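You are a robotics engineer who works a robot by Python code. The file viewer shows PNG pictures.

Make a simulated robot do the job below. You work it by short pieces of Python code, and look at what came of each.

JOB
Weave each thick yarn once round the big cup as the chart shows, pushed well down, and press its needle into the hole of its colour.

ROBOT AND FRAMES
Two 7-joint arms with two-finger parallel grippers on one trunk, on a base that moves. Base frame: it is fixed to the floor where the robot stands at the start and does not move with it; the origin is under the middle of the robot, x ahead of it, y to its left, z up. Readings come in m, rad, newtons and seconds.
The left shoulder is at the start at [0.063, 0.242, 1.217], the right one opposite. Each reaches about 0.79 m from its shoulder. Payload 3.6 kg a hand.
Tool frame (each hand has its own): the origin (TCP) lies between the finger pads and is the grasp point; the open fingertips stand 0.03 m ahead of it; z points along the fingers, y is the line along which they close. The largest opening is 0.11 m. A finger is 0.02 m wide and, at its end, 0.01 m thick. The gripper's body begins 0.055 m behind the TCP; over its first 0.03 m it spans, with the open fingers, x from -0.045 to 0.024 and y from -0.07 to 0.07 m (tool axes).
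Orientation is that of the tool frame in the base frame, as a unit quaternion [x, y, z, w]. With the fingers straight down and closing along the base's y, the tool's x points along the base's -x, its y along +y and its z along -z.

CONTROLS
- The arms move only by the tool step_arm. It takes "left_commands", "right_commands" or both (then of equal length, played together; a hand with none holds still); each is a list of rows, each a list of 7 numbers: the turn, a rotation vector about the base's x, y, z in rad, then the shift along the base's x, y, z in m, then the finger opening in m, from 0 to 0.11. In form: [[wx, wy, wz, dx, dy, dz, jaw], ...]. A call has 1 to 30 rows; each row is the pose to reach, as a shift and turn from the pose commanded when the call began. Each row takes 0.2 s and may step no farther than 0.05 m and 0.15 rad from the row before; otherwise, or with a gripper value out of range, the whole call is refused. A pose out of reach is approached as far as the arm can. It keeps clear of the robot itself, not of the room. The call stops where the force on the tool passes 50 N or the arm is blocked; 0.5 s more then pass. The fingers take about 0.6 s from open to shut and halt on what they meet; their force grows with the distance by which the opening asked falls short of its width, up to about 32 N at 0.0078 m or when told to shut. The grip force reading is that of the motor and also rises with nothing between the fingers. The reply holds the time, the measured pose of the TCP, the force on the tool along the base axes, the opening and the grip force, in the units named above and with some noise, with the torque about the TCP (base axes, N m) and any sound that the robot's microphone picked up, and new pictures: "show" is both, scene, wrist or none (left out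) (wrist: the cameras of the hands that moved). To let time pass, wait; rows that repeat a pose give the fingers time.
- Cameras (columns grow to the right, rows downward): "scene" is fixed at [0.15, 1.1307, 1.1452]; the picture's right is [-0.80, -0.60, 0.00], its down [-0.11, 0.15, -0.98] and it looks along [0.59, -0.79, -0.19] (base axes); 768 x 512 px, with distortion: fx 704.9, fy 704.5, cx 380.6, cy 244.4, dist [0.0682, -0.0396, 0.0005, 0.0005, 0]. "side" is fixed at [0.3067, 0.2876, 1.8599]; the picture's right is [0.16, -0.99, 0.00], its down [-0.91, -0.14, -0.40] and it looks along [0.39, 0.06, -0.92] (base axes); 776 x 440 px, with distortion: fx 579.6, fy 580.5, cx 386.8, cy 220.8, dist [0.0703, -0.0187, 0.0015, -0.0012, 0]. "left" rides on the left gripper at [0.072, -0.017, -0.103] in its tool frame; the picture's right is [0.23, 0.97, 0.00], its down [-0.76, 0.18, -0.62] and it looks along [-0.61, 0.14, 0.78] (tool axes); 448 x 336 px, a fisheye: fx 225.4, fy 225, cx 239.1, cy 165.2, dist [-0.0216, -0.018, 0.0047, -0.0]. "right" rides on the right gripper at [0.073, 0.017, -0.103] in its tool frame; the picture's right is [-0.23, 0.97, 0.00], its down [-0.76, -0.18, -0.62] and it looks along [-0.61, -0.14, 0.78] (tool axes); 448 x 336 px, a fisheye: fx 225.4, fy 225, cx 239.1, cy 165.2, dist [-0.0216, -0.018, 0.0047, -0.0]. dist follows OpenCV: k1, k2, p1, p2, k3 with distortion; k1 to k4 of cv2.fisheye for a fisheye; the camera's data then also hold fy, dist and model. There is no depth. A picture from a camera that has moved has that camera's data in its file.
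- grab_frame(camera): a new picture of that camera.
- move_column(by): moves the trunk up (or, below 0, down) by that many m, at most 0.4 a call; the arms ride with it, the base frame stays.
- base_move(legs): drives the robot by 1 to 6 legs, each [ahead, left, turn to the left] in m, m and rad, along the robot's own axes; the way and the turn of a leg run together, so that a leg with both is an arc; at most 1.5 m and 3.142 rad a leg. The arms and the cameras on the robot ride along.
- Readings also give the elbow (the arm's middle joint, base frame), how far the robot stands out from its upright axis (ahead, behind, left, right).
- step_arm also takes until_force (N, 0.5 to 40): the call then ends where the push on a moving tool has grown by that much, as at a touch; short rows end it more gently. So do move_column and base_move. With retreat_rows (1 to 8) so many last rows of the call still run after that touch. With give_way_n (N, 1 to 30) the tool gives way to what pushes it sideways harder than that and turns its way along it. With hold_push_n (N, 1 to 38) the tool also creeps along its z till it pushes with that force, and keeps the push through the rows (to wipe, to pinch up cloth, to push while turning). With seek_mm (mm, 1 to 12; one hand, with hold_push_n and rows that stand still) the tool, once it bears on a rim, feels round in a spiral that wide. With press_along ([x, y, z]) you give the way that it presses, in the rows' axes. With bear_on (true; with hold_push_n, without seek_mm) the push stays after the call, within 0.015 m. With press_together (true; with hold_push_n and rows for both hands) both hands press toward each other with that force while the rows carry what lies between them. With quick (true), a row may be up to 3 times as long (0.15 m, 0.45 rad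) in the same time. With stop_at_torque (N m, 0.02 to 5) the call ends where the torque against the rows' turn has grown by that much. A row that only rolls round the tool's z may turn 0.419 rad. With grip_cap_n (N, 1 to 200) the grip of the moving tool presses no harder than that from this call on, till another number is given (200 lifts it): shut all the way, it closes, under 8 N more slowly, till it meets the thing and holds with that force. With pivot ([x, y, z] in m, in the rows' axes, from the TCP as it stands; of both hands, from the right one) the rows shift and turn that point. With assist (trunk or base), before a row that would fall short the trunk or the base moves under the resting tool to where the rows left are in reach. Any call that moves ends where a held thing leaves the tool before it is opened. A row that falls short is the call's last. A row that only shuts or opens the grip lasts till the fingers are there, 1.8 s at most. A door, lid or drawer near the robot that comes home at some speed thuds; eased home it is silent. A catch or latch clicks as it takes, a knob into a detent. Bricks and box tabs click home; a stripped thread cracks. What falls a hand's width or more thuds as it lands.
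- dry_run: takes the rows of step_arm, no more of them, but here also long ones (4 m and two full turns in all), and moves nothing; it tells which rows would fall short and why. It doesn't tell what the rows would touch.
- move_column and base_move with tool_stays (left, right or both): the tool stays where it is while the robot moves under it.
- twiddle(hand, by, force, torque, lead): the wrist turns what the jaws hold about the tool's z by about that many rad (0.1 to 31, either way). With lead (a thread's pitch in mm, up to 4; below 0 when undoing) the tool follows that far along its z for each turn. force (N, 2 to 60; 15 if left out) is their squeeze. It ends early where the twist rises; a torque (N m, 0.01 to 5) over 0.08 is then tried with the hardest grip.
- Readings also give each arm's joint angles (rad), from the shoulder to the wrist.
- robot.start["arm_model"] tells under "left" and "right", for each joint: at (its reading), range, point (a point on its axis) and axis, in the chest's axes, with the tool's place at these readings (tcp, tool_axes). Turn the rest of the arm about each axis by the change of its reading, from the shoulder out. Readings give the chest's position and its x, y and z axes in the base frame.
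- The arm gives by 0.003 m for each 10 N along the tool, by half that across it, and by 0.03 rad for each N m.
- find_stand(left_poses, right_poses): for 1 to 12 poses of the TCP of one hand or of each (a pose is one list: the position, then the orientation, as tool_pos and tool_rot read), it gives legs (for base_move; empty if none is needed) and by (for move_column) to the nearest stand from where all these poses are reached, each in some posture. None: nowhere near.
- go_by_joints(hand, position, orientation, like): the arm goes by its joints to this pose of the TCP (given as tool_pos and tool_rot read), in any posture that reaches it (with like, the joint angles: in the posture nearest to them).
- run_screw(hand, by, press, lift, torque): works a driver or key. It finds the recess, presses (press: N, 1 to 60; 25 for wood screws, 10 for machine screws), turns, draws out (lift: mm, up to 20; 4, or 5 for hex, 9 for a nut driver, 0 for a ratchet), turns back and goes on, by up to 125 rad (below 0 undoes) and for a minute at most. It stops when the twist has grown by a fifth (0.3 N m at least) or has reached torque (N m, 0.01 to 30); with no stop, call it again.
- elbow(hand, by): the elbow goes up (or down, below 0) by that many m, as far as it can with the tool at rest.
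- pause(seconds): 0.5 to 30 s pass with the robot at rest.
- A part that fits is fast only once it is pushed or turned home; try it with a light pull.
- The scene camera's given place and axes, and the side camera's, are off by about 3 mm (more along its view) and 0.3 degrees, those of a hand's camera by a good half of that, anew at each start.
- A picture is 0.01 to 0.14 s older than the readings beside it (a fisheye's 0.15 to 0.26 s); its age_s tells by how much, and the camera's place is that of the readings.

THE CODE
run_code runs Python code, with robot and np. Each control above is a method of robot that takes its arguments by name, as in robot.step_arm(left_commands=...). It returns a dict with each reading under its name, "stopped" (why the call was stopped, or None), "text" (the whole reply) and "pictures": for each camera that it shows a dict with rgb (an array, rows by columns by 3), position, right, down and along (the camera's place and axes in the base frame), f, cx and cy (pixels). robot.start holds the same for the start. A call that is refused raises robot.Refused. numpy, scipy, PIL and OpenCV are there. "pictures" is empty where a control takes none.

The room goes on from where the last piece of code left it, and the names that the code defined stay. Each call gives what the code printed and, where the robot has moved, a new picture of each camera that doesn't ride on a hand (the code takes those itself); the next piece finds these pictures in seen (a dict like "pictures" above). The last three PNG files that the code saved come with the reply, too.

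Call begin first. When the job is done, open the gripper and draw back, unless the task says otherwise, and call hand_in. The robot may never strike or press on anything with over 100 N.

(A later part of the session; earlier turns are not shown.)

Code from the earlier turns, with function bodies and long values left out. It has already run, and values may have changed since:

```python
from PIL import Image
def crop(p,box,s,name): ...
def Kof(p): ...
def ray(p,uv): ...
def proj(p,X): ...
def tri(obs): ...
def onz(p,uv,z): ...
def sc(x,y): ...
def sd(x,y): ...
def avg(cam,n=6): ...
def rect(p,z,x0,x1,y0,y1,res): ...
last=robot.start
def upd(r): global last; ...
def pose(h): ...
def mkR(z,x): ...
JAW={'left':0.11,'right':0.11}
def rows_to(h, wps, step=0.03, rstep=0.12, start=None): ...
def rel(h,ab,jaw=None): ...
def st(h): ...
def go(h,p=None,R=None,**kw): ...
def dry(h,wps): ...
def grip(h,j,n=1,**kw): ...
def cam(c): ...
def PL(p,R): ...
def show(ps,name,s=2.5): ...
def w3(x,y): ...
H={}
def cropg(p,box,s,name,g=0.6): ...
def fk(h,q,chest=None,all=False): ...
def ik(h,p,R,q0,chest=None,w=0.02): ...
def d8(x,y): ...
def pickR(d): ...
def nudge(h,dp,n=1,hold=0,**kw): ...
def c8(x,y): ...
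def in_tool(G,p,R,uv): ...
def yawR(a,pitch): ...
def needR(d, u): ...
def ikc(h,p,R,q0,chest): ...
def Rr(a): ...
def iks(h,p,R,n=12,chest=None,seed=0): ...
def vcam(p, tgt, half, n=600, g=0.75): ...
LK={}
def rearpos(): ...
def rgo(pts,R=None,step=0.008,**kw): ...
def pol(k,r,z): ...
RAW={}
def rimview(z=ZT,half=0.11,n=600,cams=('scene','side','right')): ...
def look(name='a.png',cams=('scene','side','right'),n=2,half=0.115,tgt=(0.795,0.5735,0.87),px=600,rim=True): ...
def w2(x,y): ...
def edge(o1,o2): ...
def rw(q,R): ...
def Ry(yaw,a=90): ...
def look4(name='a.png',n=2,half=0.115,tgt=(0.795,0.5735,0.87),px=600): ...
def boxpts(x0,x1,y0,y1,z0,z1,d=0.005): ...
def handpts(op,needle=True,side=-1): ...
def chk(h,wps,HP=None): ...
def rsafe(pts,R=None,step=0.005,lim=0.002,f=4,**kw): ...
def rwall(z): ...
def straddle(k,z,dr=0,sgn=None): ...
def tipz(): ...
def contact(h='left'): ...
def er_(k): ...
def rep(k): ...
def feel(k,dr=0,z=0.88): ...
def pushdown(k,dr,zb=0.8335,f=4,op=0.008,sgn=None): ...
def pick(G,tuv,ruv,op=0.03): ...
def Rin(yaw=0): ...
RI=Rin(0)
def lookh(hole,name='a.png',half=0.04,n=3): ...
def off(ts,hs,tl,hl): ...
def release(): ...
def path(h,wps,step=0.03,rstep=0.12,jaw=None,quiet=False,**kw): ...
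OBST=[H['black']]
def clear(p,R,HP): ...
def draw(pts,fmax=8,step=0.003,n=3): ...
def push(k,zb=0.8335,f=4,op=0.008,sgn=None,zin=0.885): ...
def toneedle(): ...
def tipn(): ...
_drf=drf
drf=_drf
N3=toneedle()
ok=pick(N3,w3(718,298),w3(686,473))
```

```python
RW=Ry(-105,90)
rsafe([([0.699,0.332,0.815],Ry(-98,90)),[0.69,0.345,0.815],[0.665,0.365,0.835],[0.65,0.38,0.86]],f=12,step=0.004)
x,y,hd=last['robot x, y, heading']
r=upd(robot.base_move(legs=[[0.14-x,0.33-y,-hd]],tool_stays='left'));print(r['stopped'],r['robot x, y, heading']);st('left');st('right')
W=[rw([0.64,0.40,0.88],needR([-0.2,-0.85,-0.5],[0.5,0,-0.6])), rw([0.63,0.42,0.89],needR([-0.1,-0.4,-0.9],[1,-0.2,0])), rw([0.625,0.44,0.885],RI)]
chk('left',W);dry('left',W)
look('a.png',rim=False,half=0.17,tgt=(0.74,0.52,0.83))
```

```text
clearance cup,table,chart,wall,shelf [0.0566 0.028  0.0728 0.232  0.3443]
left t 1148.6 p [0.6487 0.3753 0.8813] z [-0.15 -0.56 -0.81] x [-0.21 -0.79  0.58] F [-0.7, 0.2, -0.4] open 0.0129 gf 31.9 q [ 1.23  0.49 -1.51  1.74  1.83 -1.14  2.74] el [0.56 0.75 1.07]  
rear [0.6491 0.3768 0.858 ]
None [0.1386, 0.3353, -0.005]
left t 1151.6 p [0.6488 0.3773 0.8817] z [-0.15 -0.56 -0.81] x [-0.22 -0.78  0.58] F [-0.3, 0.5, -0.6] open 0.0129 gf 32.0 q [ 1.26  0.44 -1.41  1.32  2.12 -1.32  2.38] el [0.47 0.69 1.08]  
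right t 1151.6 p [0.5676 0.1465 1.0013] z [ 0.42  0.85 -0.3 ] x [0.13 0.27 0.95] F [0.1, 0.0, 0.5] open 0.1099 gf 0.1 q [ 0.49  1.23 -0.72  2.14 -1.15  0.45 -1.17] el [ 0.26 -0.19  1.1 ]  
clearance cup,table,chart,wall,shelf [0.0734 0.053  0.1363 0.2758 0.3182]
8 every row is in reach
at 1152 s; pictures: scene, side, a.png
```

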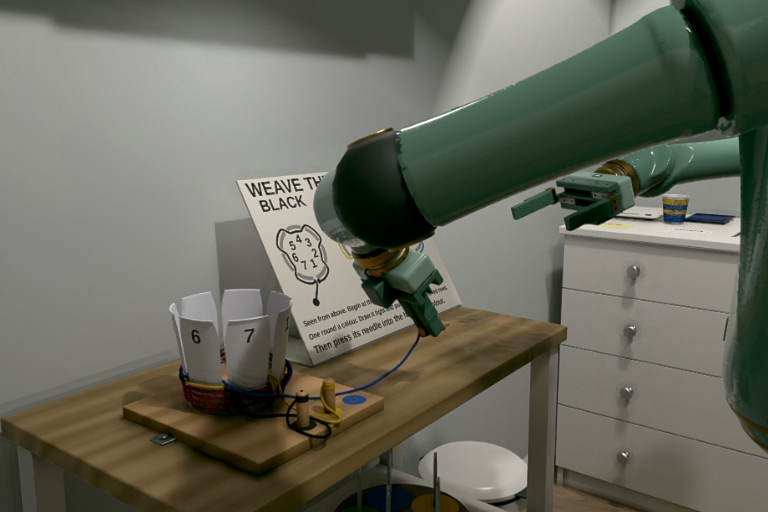

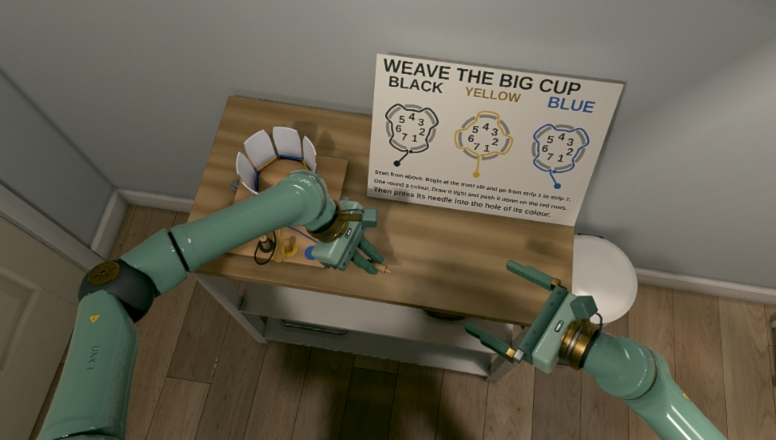

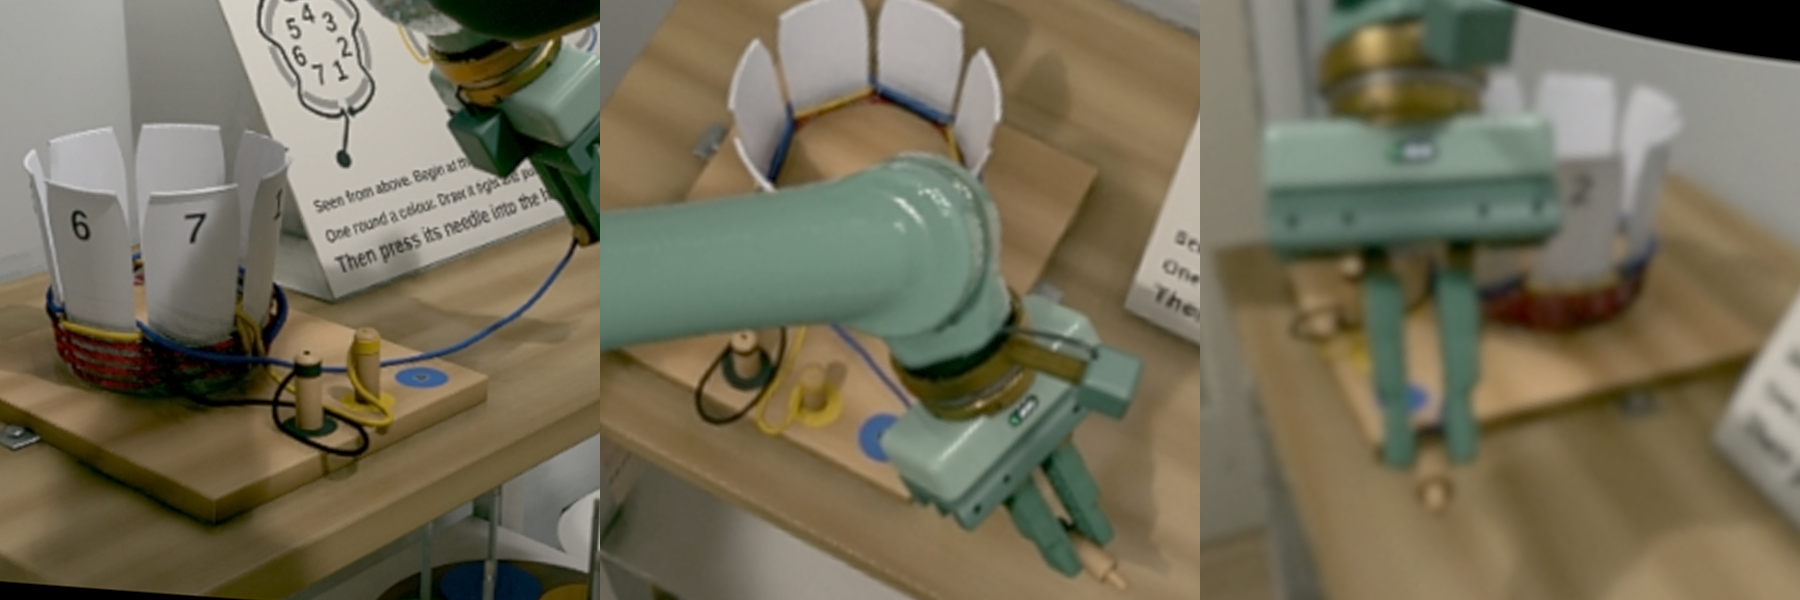

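```python
W=[rw([0.665,0.385,0.875],needR([-0.2,-0.85,-0.5],[0.5,0,-0.6])), rw([0.675,0.39,0.875],needR([-0.1,-0.4,-0.9],[1,-0.2,0])), rw([0.68,0.40,0.862],RI)]
c=chk('left',W);dry('left',W)
path('left',W,step=0.008,rstep=0.06,until_force=4);print(rearpos())
RW=RI
look4('a.png',half=0.13,tgt=(0.70,0.49,0.82))
```

```text
clearance cup,table,chart,wall,shelf [0.0735 0.03   0.1313 0.2744 0.321 ]
8 every row is in reach
left t 1160.6 p [0.6565 0.3994 0.8609] z [ 0.82  0.   -0.57] x [-0.57  0.   -0.82] F [-0.5, 0.0, 0.0] open 0.0129 gf 32.0 q [ 1.23  0.39 -1.81  1.8   0.55 -1.66  2.29] el [0.47 0.67 1.06]  
[0.6798 0.3994 0.8628]
at 1161 s; pictures: scene, side, a.png
```

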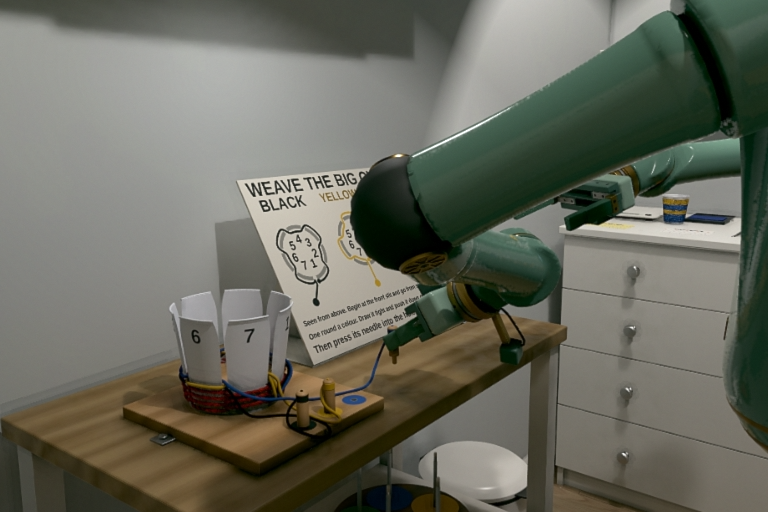

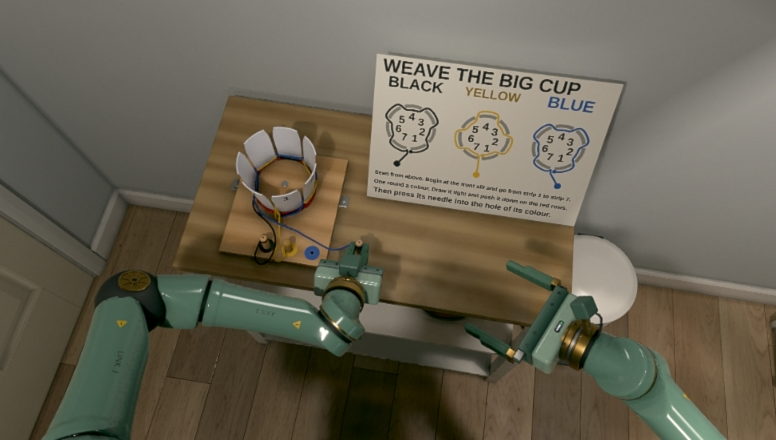

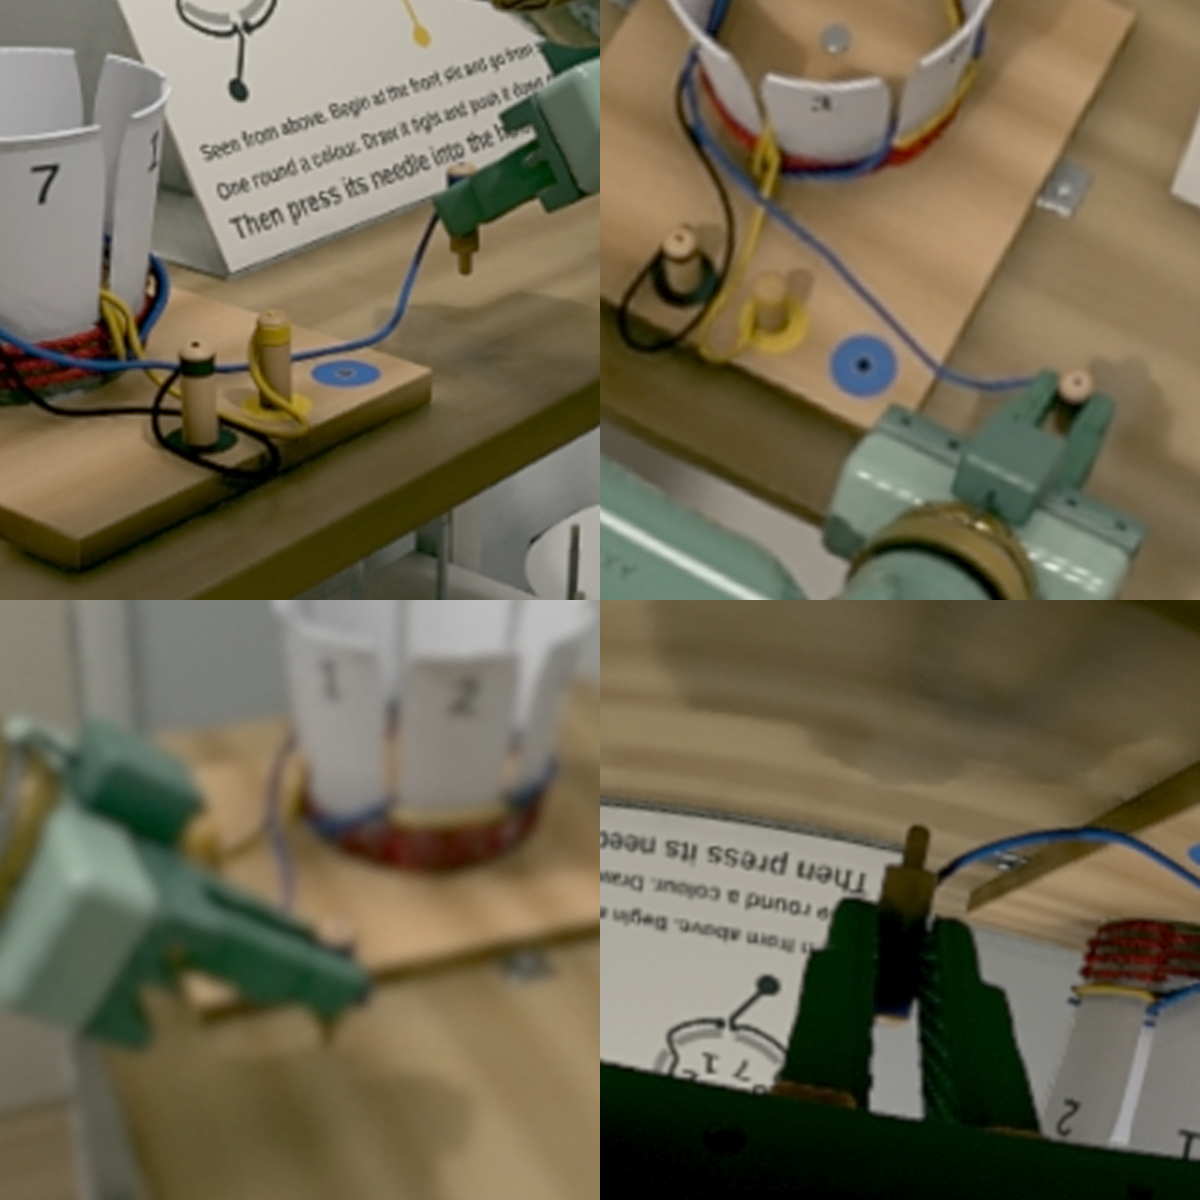

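```python
draw([[0.72,0.365,0.85],[0.755,0.34,0.846],[0.757,0.33,0.846]],fmax=3,step=0.004,n=4)
look('a.png',rim=False,half=0.15,tgt=(0.74,0.51,0.82))
```

```text
clearance cup,table,chart,wall,shelf [0.0983 0.014  0.0565 0.248  0.4165]
halt [1.1, 0.9, 1.0, 0.7, 1.0, 1.3, 4.3]
left t 1169.8 p [0.7321 0.3367 0.8438] z [ 0.82  0.01 -0.57] x [-0.57 -0.   -0.82] F [-1.9, 3.9, 0.0] open 0.0129 gf 32.1 q [ 1.26  0.12 -1.81  1.31  0.55 -1.39  2.15] el [0.49 0.59 1.07] STOP stopped in row 4 (left hand): the force on the tool changed by as much as was asked; the commanded pose now lies on the row's line, as far along as the tool got
[0.7554 0.3368 0.8457]
at 1170 s; pictures: scene, side, a.png
```

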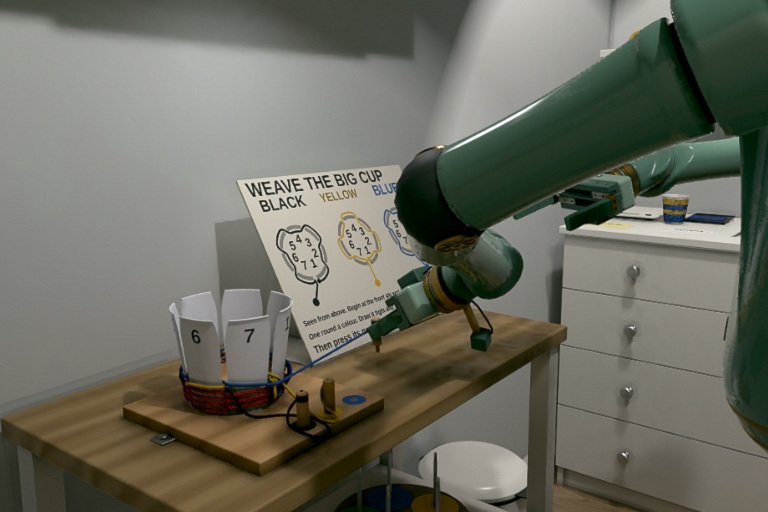

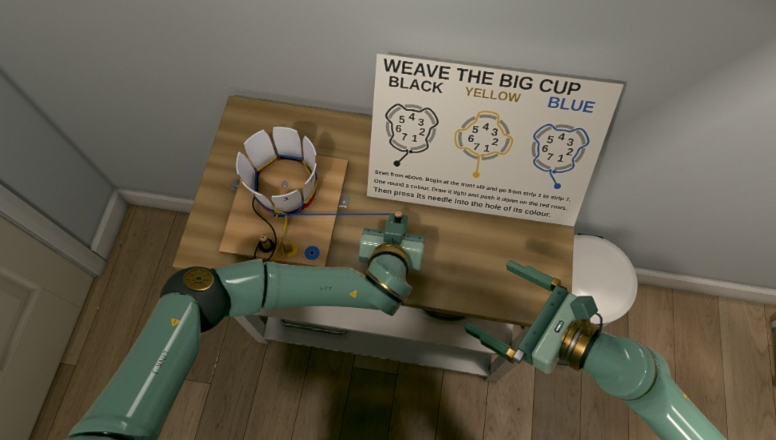

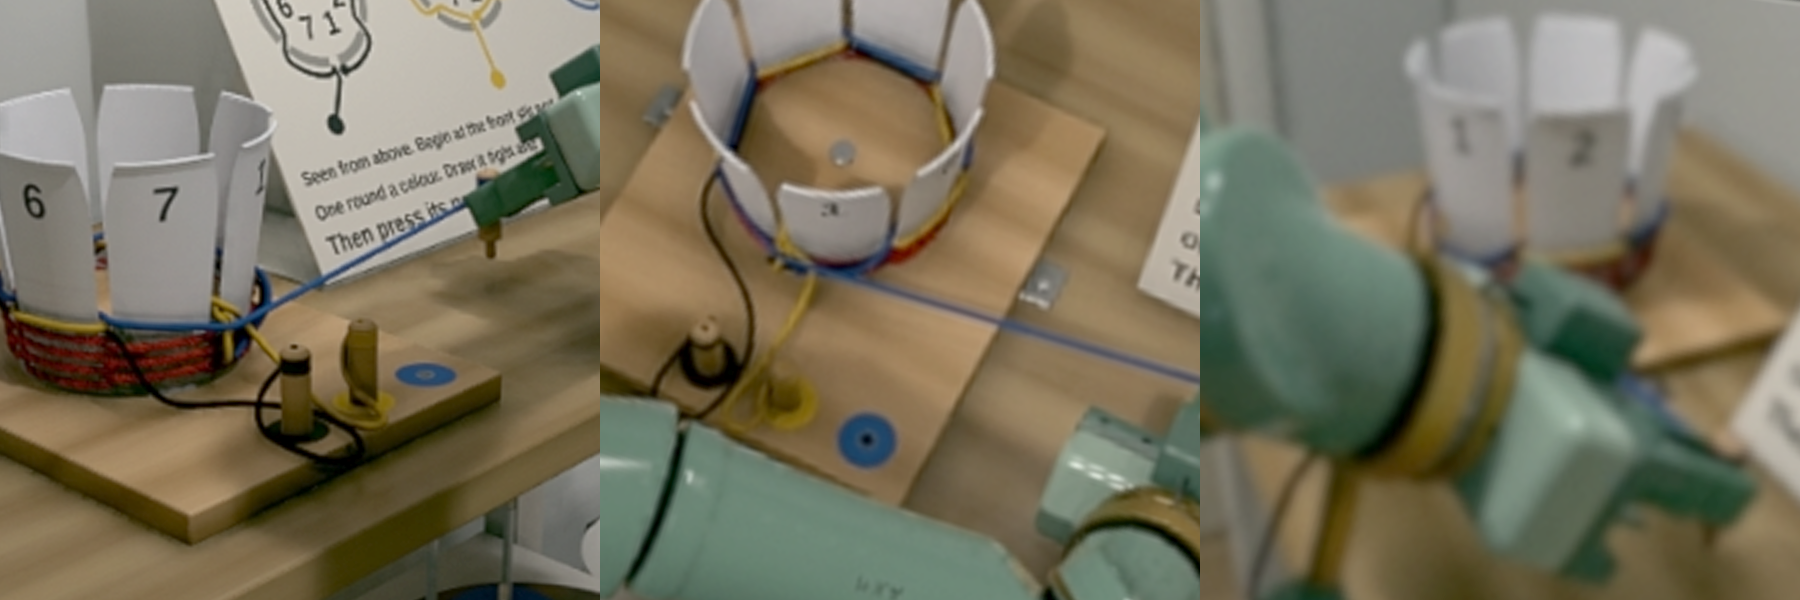

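```python
h=np.array(H['blue'])
rsafe([[0.752,0.355,0.845],[0.735,0.37,0.843],[0.69,0.39,0.848],[0.66,0.43,0.857],[0.66,0.475,0.858],[h[0],h[1],0.856]],step=0.004,f=8)
go('right',[0.66,0.27,0.92],mkR([0.2,0.9,-0.3],[0,0,1]))
look('b.png',rim=False,half=0.13,tgt=(0.73,0.52,0.82))
lookh([h[0],h[1],0.794])
```

```text
clearance cup,table,chart,wall,shelf [0.0208 0.009  0.0583 0.2504 0.4193]
left t 1181.7 p [0.649  0.4947 0.8548] z [ 0.82 -0.   -0.58] x [-0.58 -0.   -0.82] F [0.2, 0.5, 0.6] open 0.0129 gf 31.6 q [ 1.26  0.68 -1.88  1.95  0.41 -1.49  2.25] el [0.44 0.75 1.08]  
rear [0.6723 0.4947 0.8565]
right t 1183.4 p [0.6619 0.2734 0.9189] z [ 0.21  0.93 -0.31] x [0.07 0.3  0.95] F [-0.4, -0.2, 0.2] open 0.1099 gf 0.1 q [ 0.82  0.62 -0.97  1.51 -1.33  0.82 -1.47] el [ 0.38 -0.07  1.01]
at 1183 s; pictures: scene, side, b.png, a.png
```

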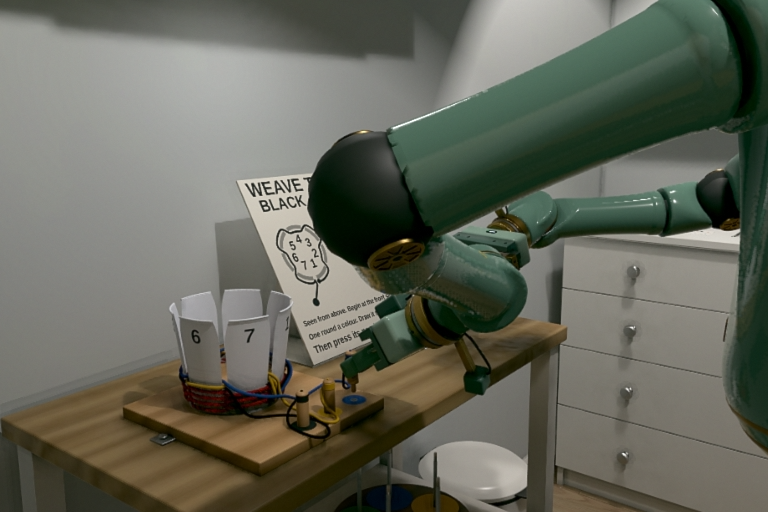

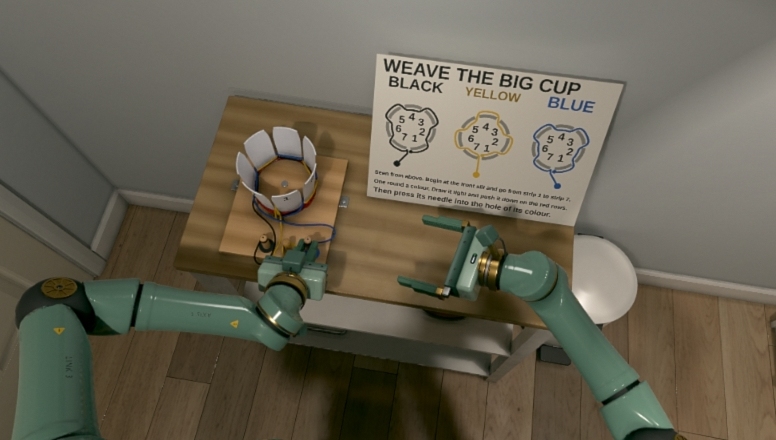

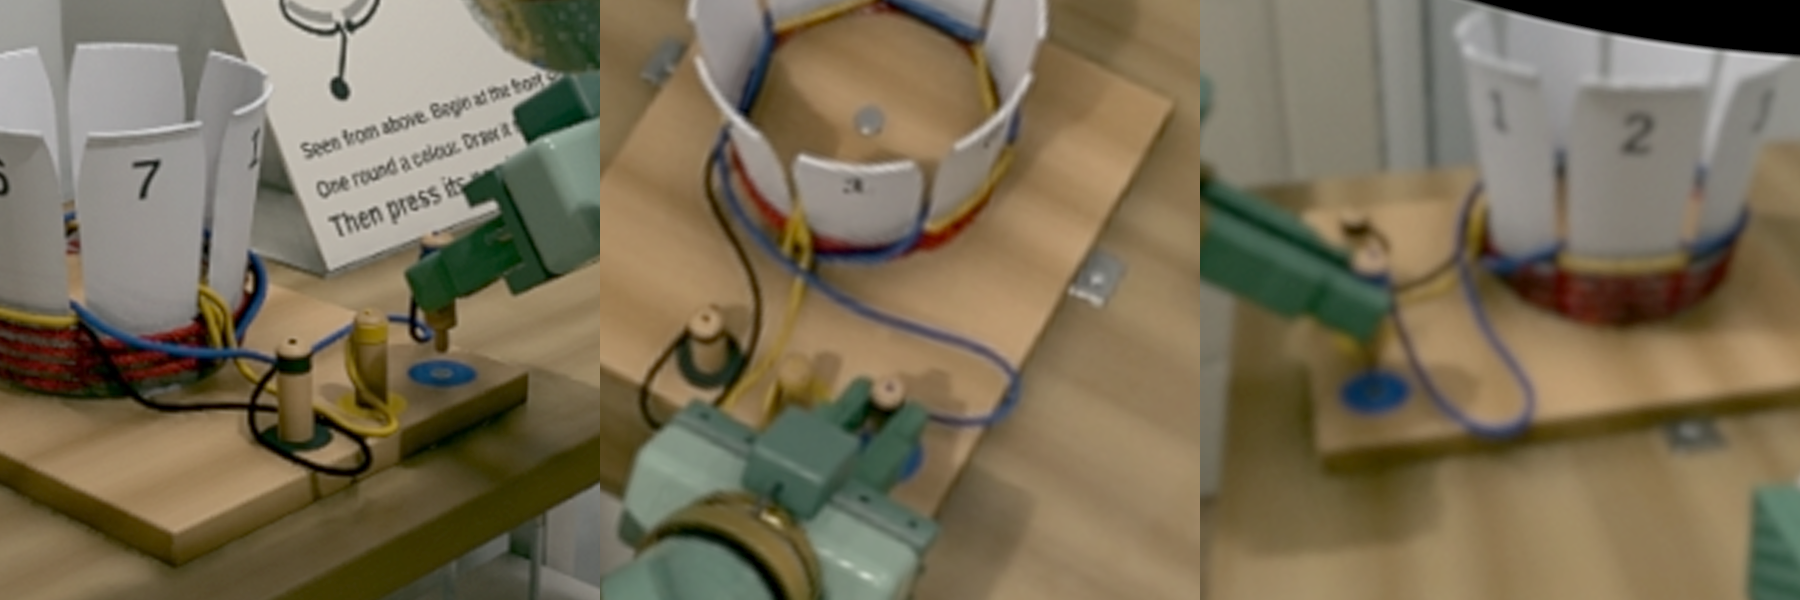

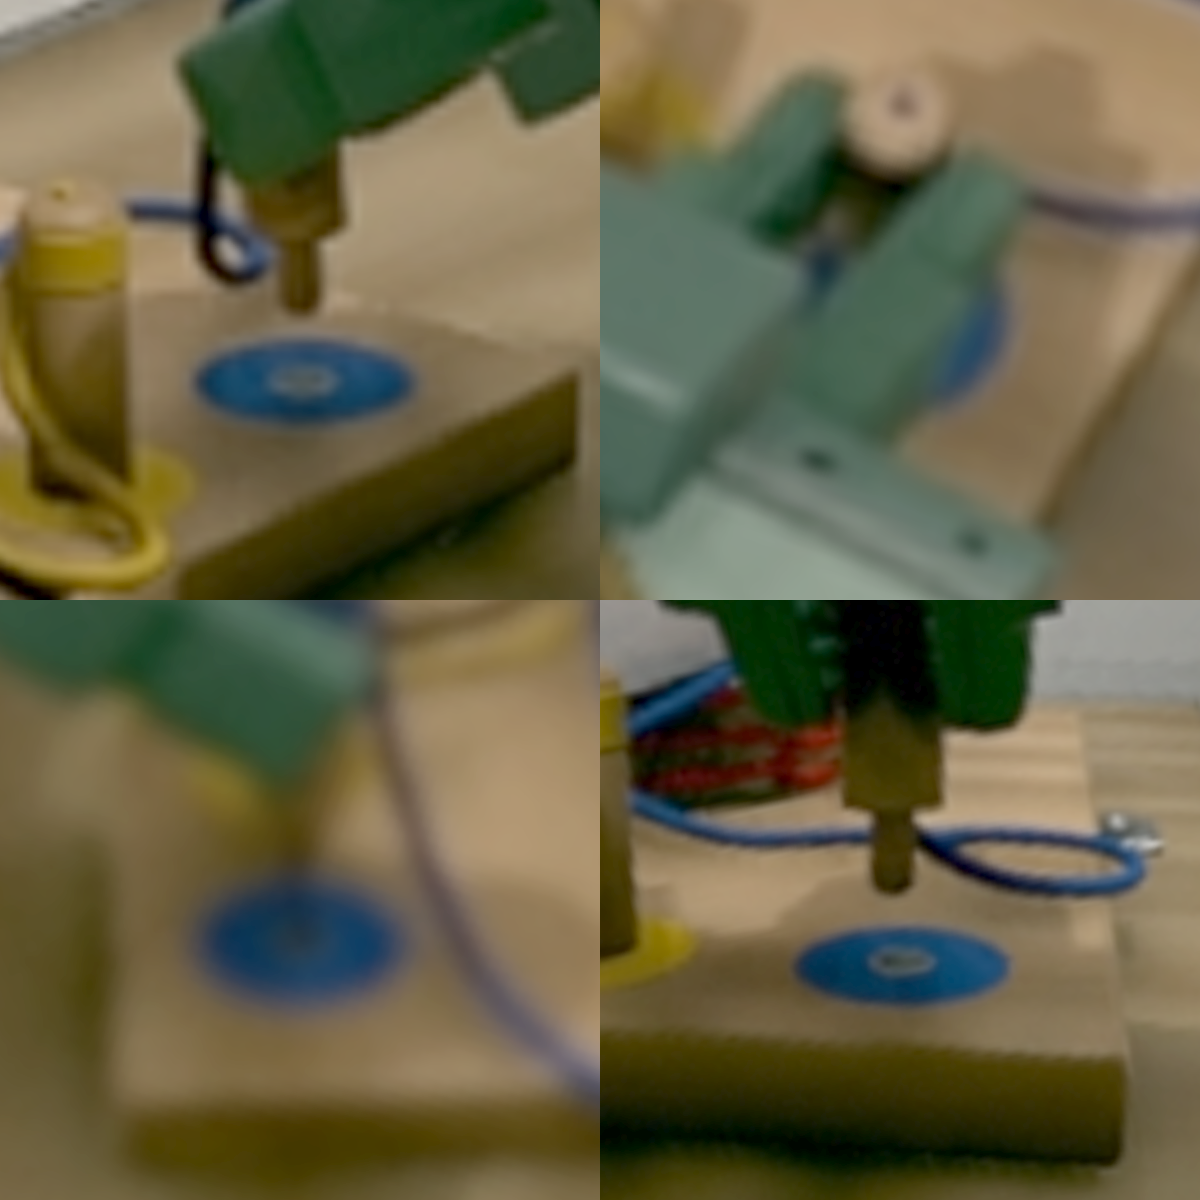

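```python
d=off((300,308),(304,380),(893,886),(902,961))
nudge('left',[d[0],d[1],-0.005],2)
for i in range(18):
    upd(robot.step_arm(left_commands=[[0,0,0,0,0,-0.0008,0],[0,0,0,0,0,-0.0016,0],[0,0,0,0,0,-0.0016,0]],until_force=10))
    F=last['left_ft_force'];print(tipn().round(4),F,last['stopped'])
    if F[2]>13 or tipn()[2]<0.779 or np.hypot(F[0],F[1])>8: break
lookh([h[0],h[1],0.794])
```

```text
tip [0.6712 0.4945 0.8068] [10.0, 10.0] hole [0.6716 0.4933 0.7959] [10.3, 10.2] hole-tip [ 0.0004 -0.0012 -0.0109]
left t 1184.0 p [0.6499 0.492  0.8493] z [ 0.82 -0.   -0.58] x [-0.58 -0.   -0.82] F [0.0, -1.1, 0.0] open 0.0129 gf 31.7 q [ 1.24  0.67 -1.88  1.93  0.4  -1.48  2.26] el [0.44 0.75 1.08]  
[0.6732 0.4916 0.7987] [-0.3, 0.5, 0.1] None
[0.6739 0.4919 0.7954] [-0.9, 0.6, 0.2] None
[0.6739 0.4926 0.7941] [0.0, -0.4, -0.5] None
[0.6729 0.4922 0.7922] [-0.4, 0.0, 0.0] None
[0.6745 0.4925 0.7929] [0.3, 2.2, 0.7] None
[0.6749 0.4922 0.7908] [0.9, 2.0, 1.7] None
[0.673  0.4918 0.7885] [2.4, 1.4, 2.5] None
[0.6743 0.4933 0.7875] [1.7, 2.1, 4.5] None
[0.6738 0.4932 0.7864] [0.6, 2.2, 5.2] None
[0.6745 0.4938 0.7857] [0.7, 3.0, 7.2] None
[0.6737 0.4924 0.7846] [0.2, 3.2, 6.2] None
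[0.6743 0.4939 0.7831] [1.7, 3.5, 6.0] None
[0.6737 0.4925 0.7822] [-0.8, 4.7, 9.6] None
[0.6738 0.4925 0.7822] [-0.6, 4.3, 13.2] None
at 1196 s; pictures: scene, side, a.png
```

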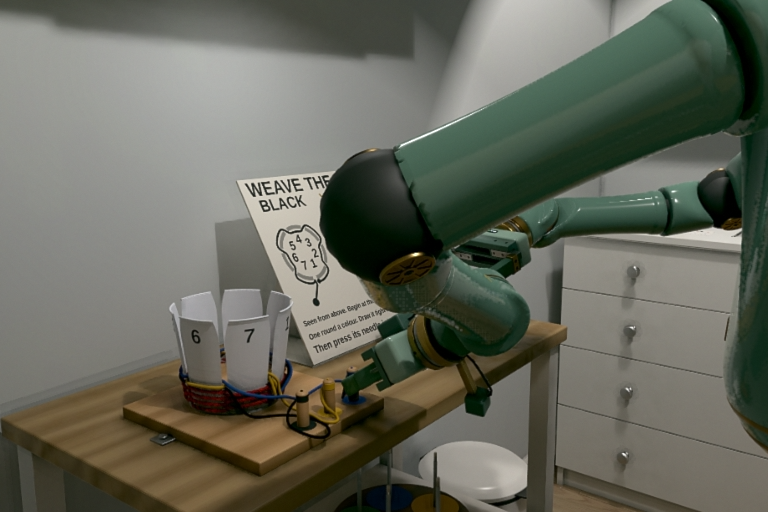

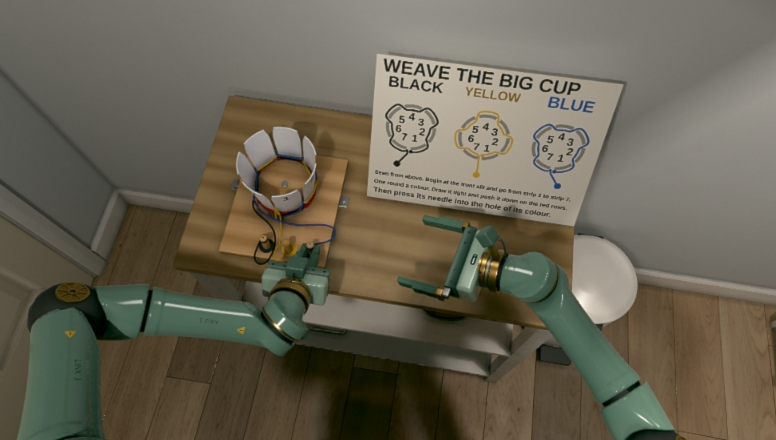

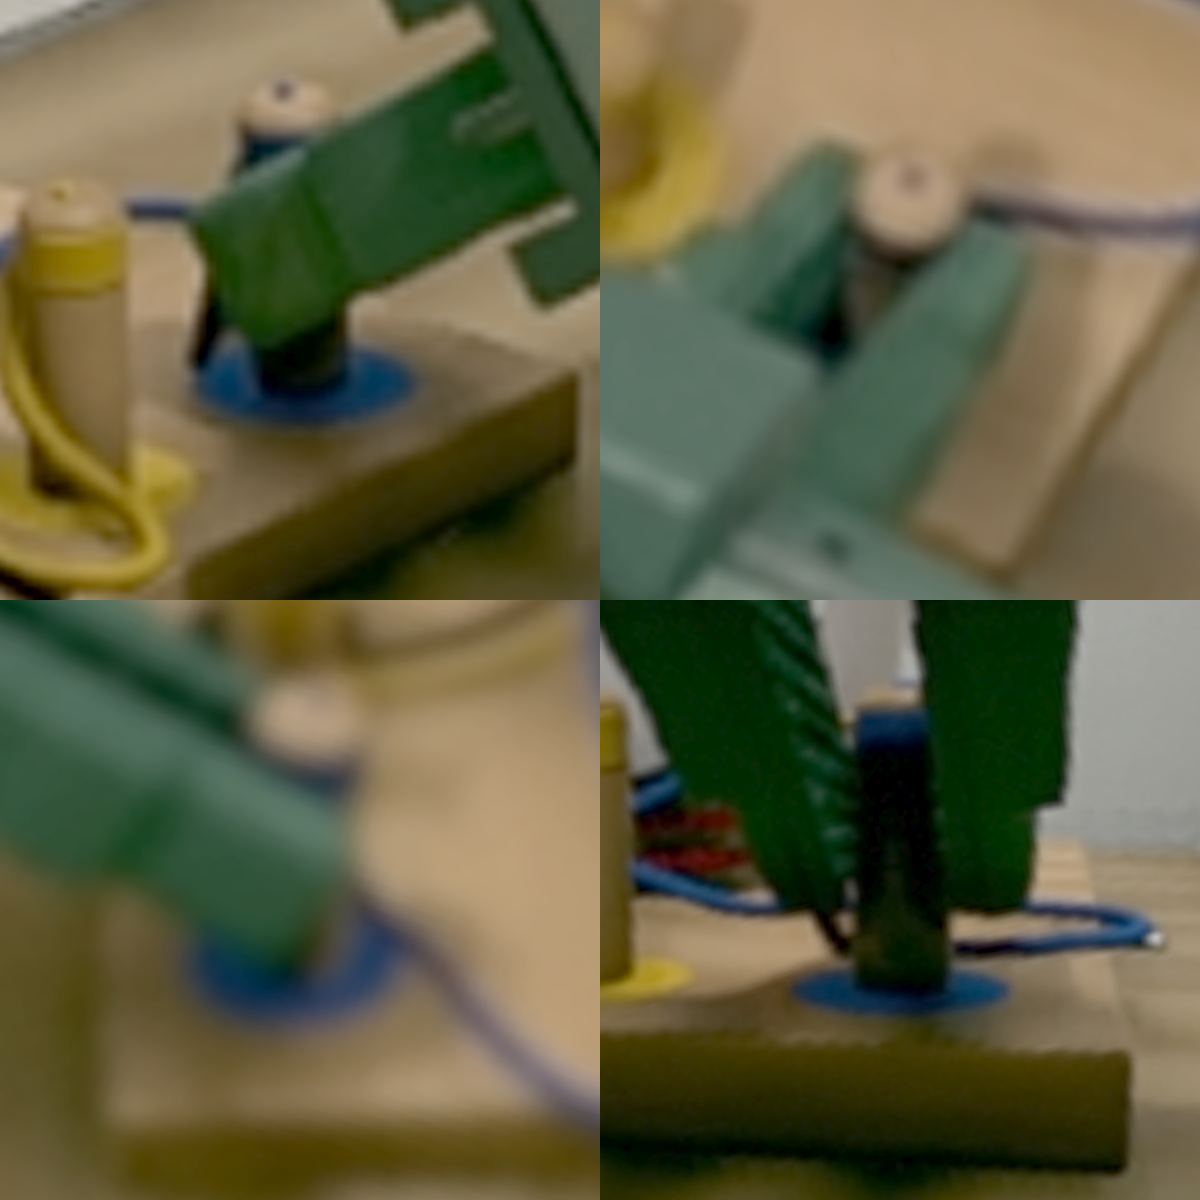

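```python
nudge('left',[0,0.0008,0],1,hold=1)
release()
OBST.append(H['blue'])
nudge('left',[-0.01,0.03,0.04],4)
lookh([0.69,0.54,0.80],half=0.085,n=4)
```

```text
left t 1196.3 p [0.65   0.4925 0.8321] z [ 0.83  0.   -0.56] x [-0.56  0.   -0.83] F [-1.6, 3.6, 13.2] open 0.0129 gf 32.1 q [ 1.22  0.65 -1.9   1.87  0.33 -1.46  2.29] el [0.44 0.74 1.08]  
left t 1197.3 p [0.6502 0.4926 0.8323] z [ 0.82 -0.   -0.57] x [-0.57  0.   -0.82] F [0.6, 2.3, 7.0] open 0.0129 gf 32.3 q [ 1.22  0.65 -1.9   1.88  0.34 -1.46  2.28] el [0.44 0.74 1.07]  
left t 1199.0 p [0.6503 0.4944 0.8317] z [ 0.82 -0.   -0.57] x [-0.57  0.   -0.82] F [-0.8, 0.6, 0.6] open 0.0237 gf 0.0 q [ 1.22  0.65 -1.9   1.88  0.34 -1.46  2.28] el [0.44 0.74 1.07]  
left t 1201.5 p [0.6091 0.4933 0.8639] z [ 0.82 -0.   -0.57] x [-0.57 -0.   -0.82] F [-0.3, 0.5, -0.1] open 0.0237 gf 0.2 q [ 1.21  0.72 -1.88  2.09  0.41 -1.64  2.32] el [0.42 0.76 1.08]  
left t 1202.8 p [0.5998 0.5241 0.9031] z [ 0.82 -0.   -0.57] x [-0.57 -0.   -0.82] F [-0.5, -0.6, 0.0] open 0.0237 gf 0.1 q [ 1.26  0.87 -1.84  2.25  0.46 -1.65  2.26] el [0.41 0.8  1.1 ]
at 1203 s; pictures: scene, side, a.png
```

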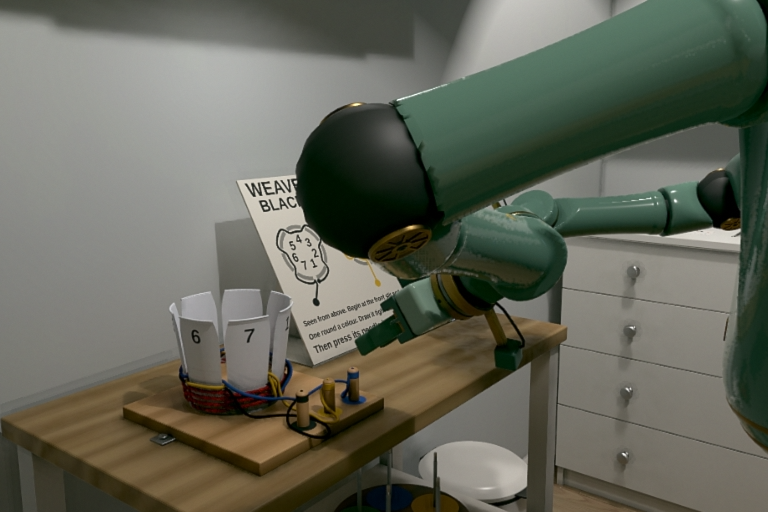

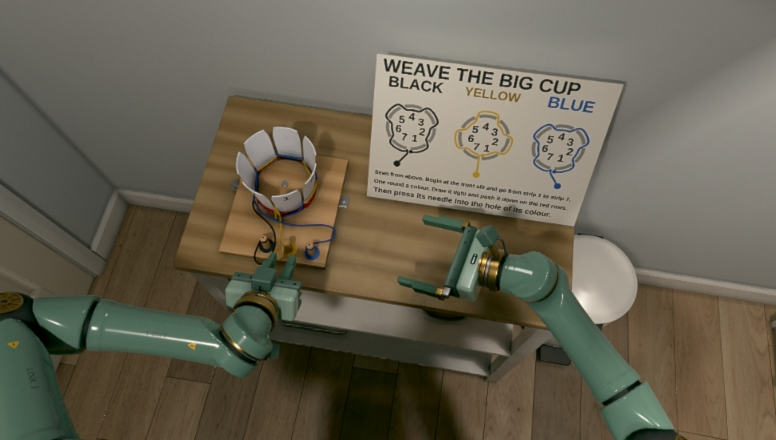

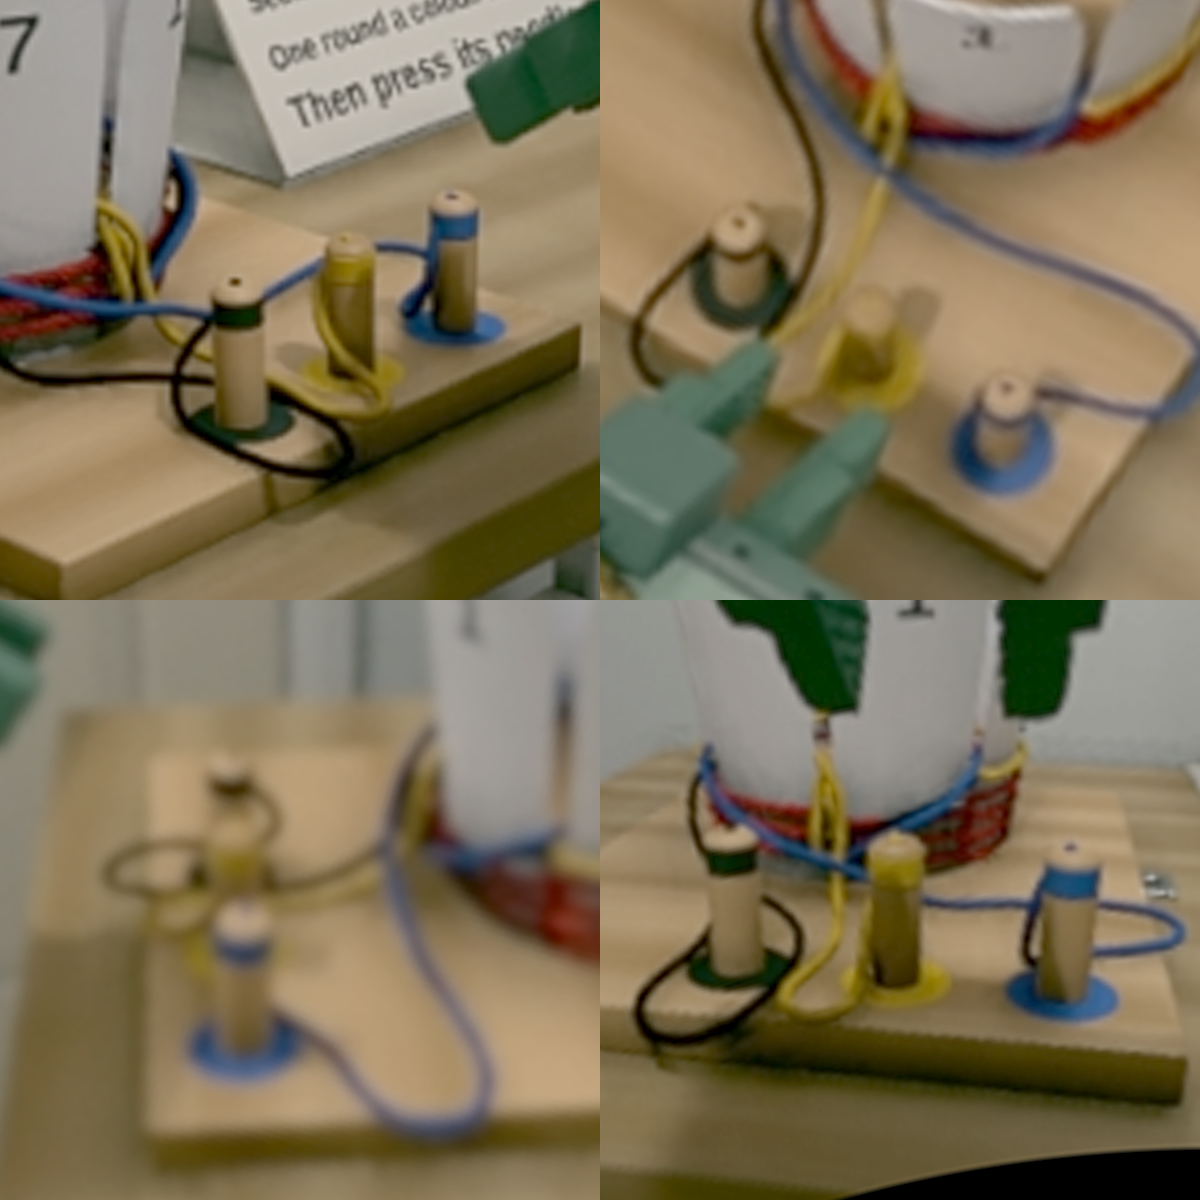

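```python
for nm,a,b in (('black',(235,283),(733,829)),('yellow',(347,238),(897,836)),('blue',(452,197),(1071,848)),('yel slit',(103,206),(825,755))):
    print(nm,tri([(LK['scene'],a),(LK['left'],(b[0]-600,b[1]-600))]))
go('right',[0.62,0.17,1.0],mkR([0.42,0.85,-0.25],[0,0,1]))
W=[([0.60,0.52,0.98],mkR([0.5,-0.1,-0.85],[-0.8,-0.3,-0.4])),([0.66,0.55,1.0],mkR([0,0,-1],[-1,-0.3,0]))]
c=chk('left',W,handpts(0.08,False));dry('left',W)
path('left',W,step=0.02,rstep=0.1,jaw=0.08)
x,y,hd=last['robot x, y, heading']
r=upd(robot.base_move(legs=[[0.23-x,0.38-y,-hd]],tool_stays='both'));print(r['stopped'],r['robot x, y, heading']);st('left')
```

```text
black (array([0.6749, 0.5823, 0.8349]), [2.8, 2.9])
yellow (array([0.6738, 0.5383, 0.8354]), [3.0, 3.3])
blue (array([0.6721, 0.4946, 0.8355]), [1.6, 1.9])
yel slit (array([0.7358, 0.5723, 0.8399]), [7.4, 6.5])
right t 1204.3 p [0.6196 0.1676 0.9992] z [ 0.43  0.87 -0.25] x [0.11 0.23 0.97] F [0.2, 0.0, -0.5] open 0.1099 gf 0.0 q [ 0.62  1.04 -0.76  1.96 -1.24  0.56 -1.18] el [ 0.3  -0.17  1.06]  
clearance cup,table,chart,wall,shelf [0.0652 0.1007 0.2296 0.2888 0.2088]
4 every row is in reach
left t 1207.1 p [0.6586 0.5504 1.0022] z [-0.01 -0.   -1.  ] x [-0.96 -0.28  0.01] F [0.2, -0.2, 0.2] open 0.0797 gf 0.1 q [ 1.72  0.72 -1.64  1.62  2.16 -1.83  1.78] el [0.46 0.76 1.21]  
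None [0.2274, 0.3797, -0.001]
left t 1209.8 p [0.6573 0.5489 1.0013] z [ 0. -0. -1.] x [-0.96 -0.28  0.  ] F [0.1, 0.5, -0.2] open 0.0797 gf 0.0 q [ 1.77  0.75 -1.7   2.01  2.13 -1.77  2.1 ] el [0.54 0.81 1.22]
at 1210 s; pictures: scene, side
```

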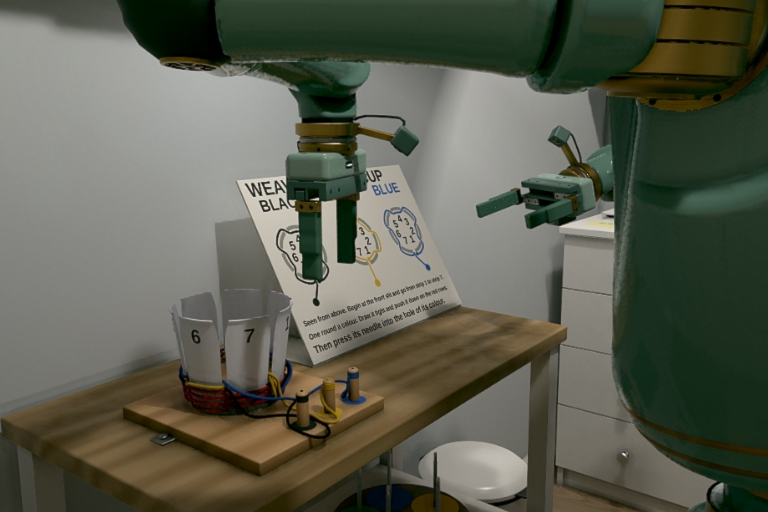

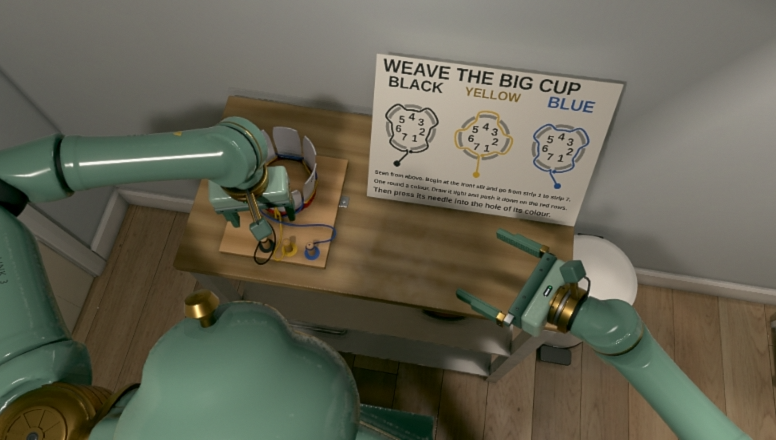

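```python
R0=mkR([0,0,-1],[-1,-0.3,0])
def wv(p,R,name,half=0.095,tgt=(0.7995,0.5735,0.84),px=900):
    W=[(p,R)];c=chk('left',W,handpts(JAW['left'],False))
    if c[0]<0.005 or c[2]<0.01 or c[3]<0.015 or c[4]<0.015: print('NOT MOVED');return
    path('left',W,step=0.015,rstep=0.08,until_force=6)
    G=avg('left',4);V=vcam(G,tgt,half,px,0.75);Image.fromarray(V['rgb']).save(name);return G,V
JAW['left']=0.10
A=wv([0.86,0.59,0.985],R0,'a.png')
B_=wv([0.915,0.60,0.985],R0,'b.png')
```

```text
clearance cup,table,chart,wall,shelf [0.042  0.16   0.1214 0.0888 0.209 ]
left t 1218.7 p [0.861  0.5898 0.9858] z [-0. -0. -1.] x [-0.96 -0.28  0.  ] F [0.4, -0.5, 0.3] open 0.0998 gf 0.1 q [ 1.65  0.37 -1.57  0.89  2.13 -1.84  1.39] el [0.59 0.71 1.19]  
clearance cup,table,chart,wall,shelf [0.0427 0.16   0.1184 0.0338 0.2241]
left t 1220.7 p [0.8979 0.5975 0.9845] z [ 0.  0. -1.] x [-0.96 -0.29  0.  ] F [-0.5, 0.6, 0.4] open 0.0998 gf 0.1 q [ 1.64  0.05 -1.49  0.19  2.07 -1.85  1.02] el [0.61 0.61 1.19] STOP fell short
  >> left hand out of reach, approached as far as the arm can: row 3 (row 3: the arm is stretched; short by 0.004 m and 0.0 rad)
at 1221 s; pictures: scene, side, a.png, b.png
```

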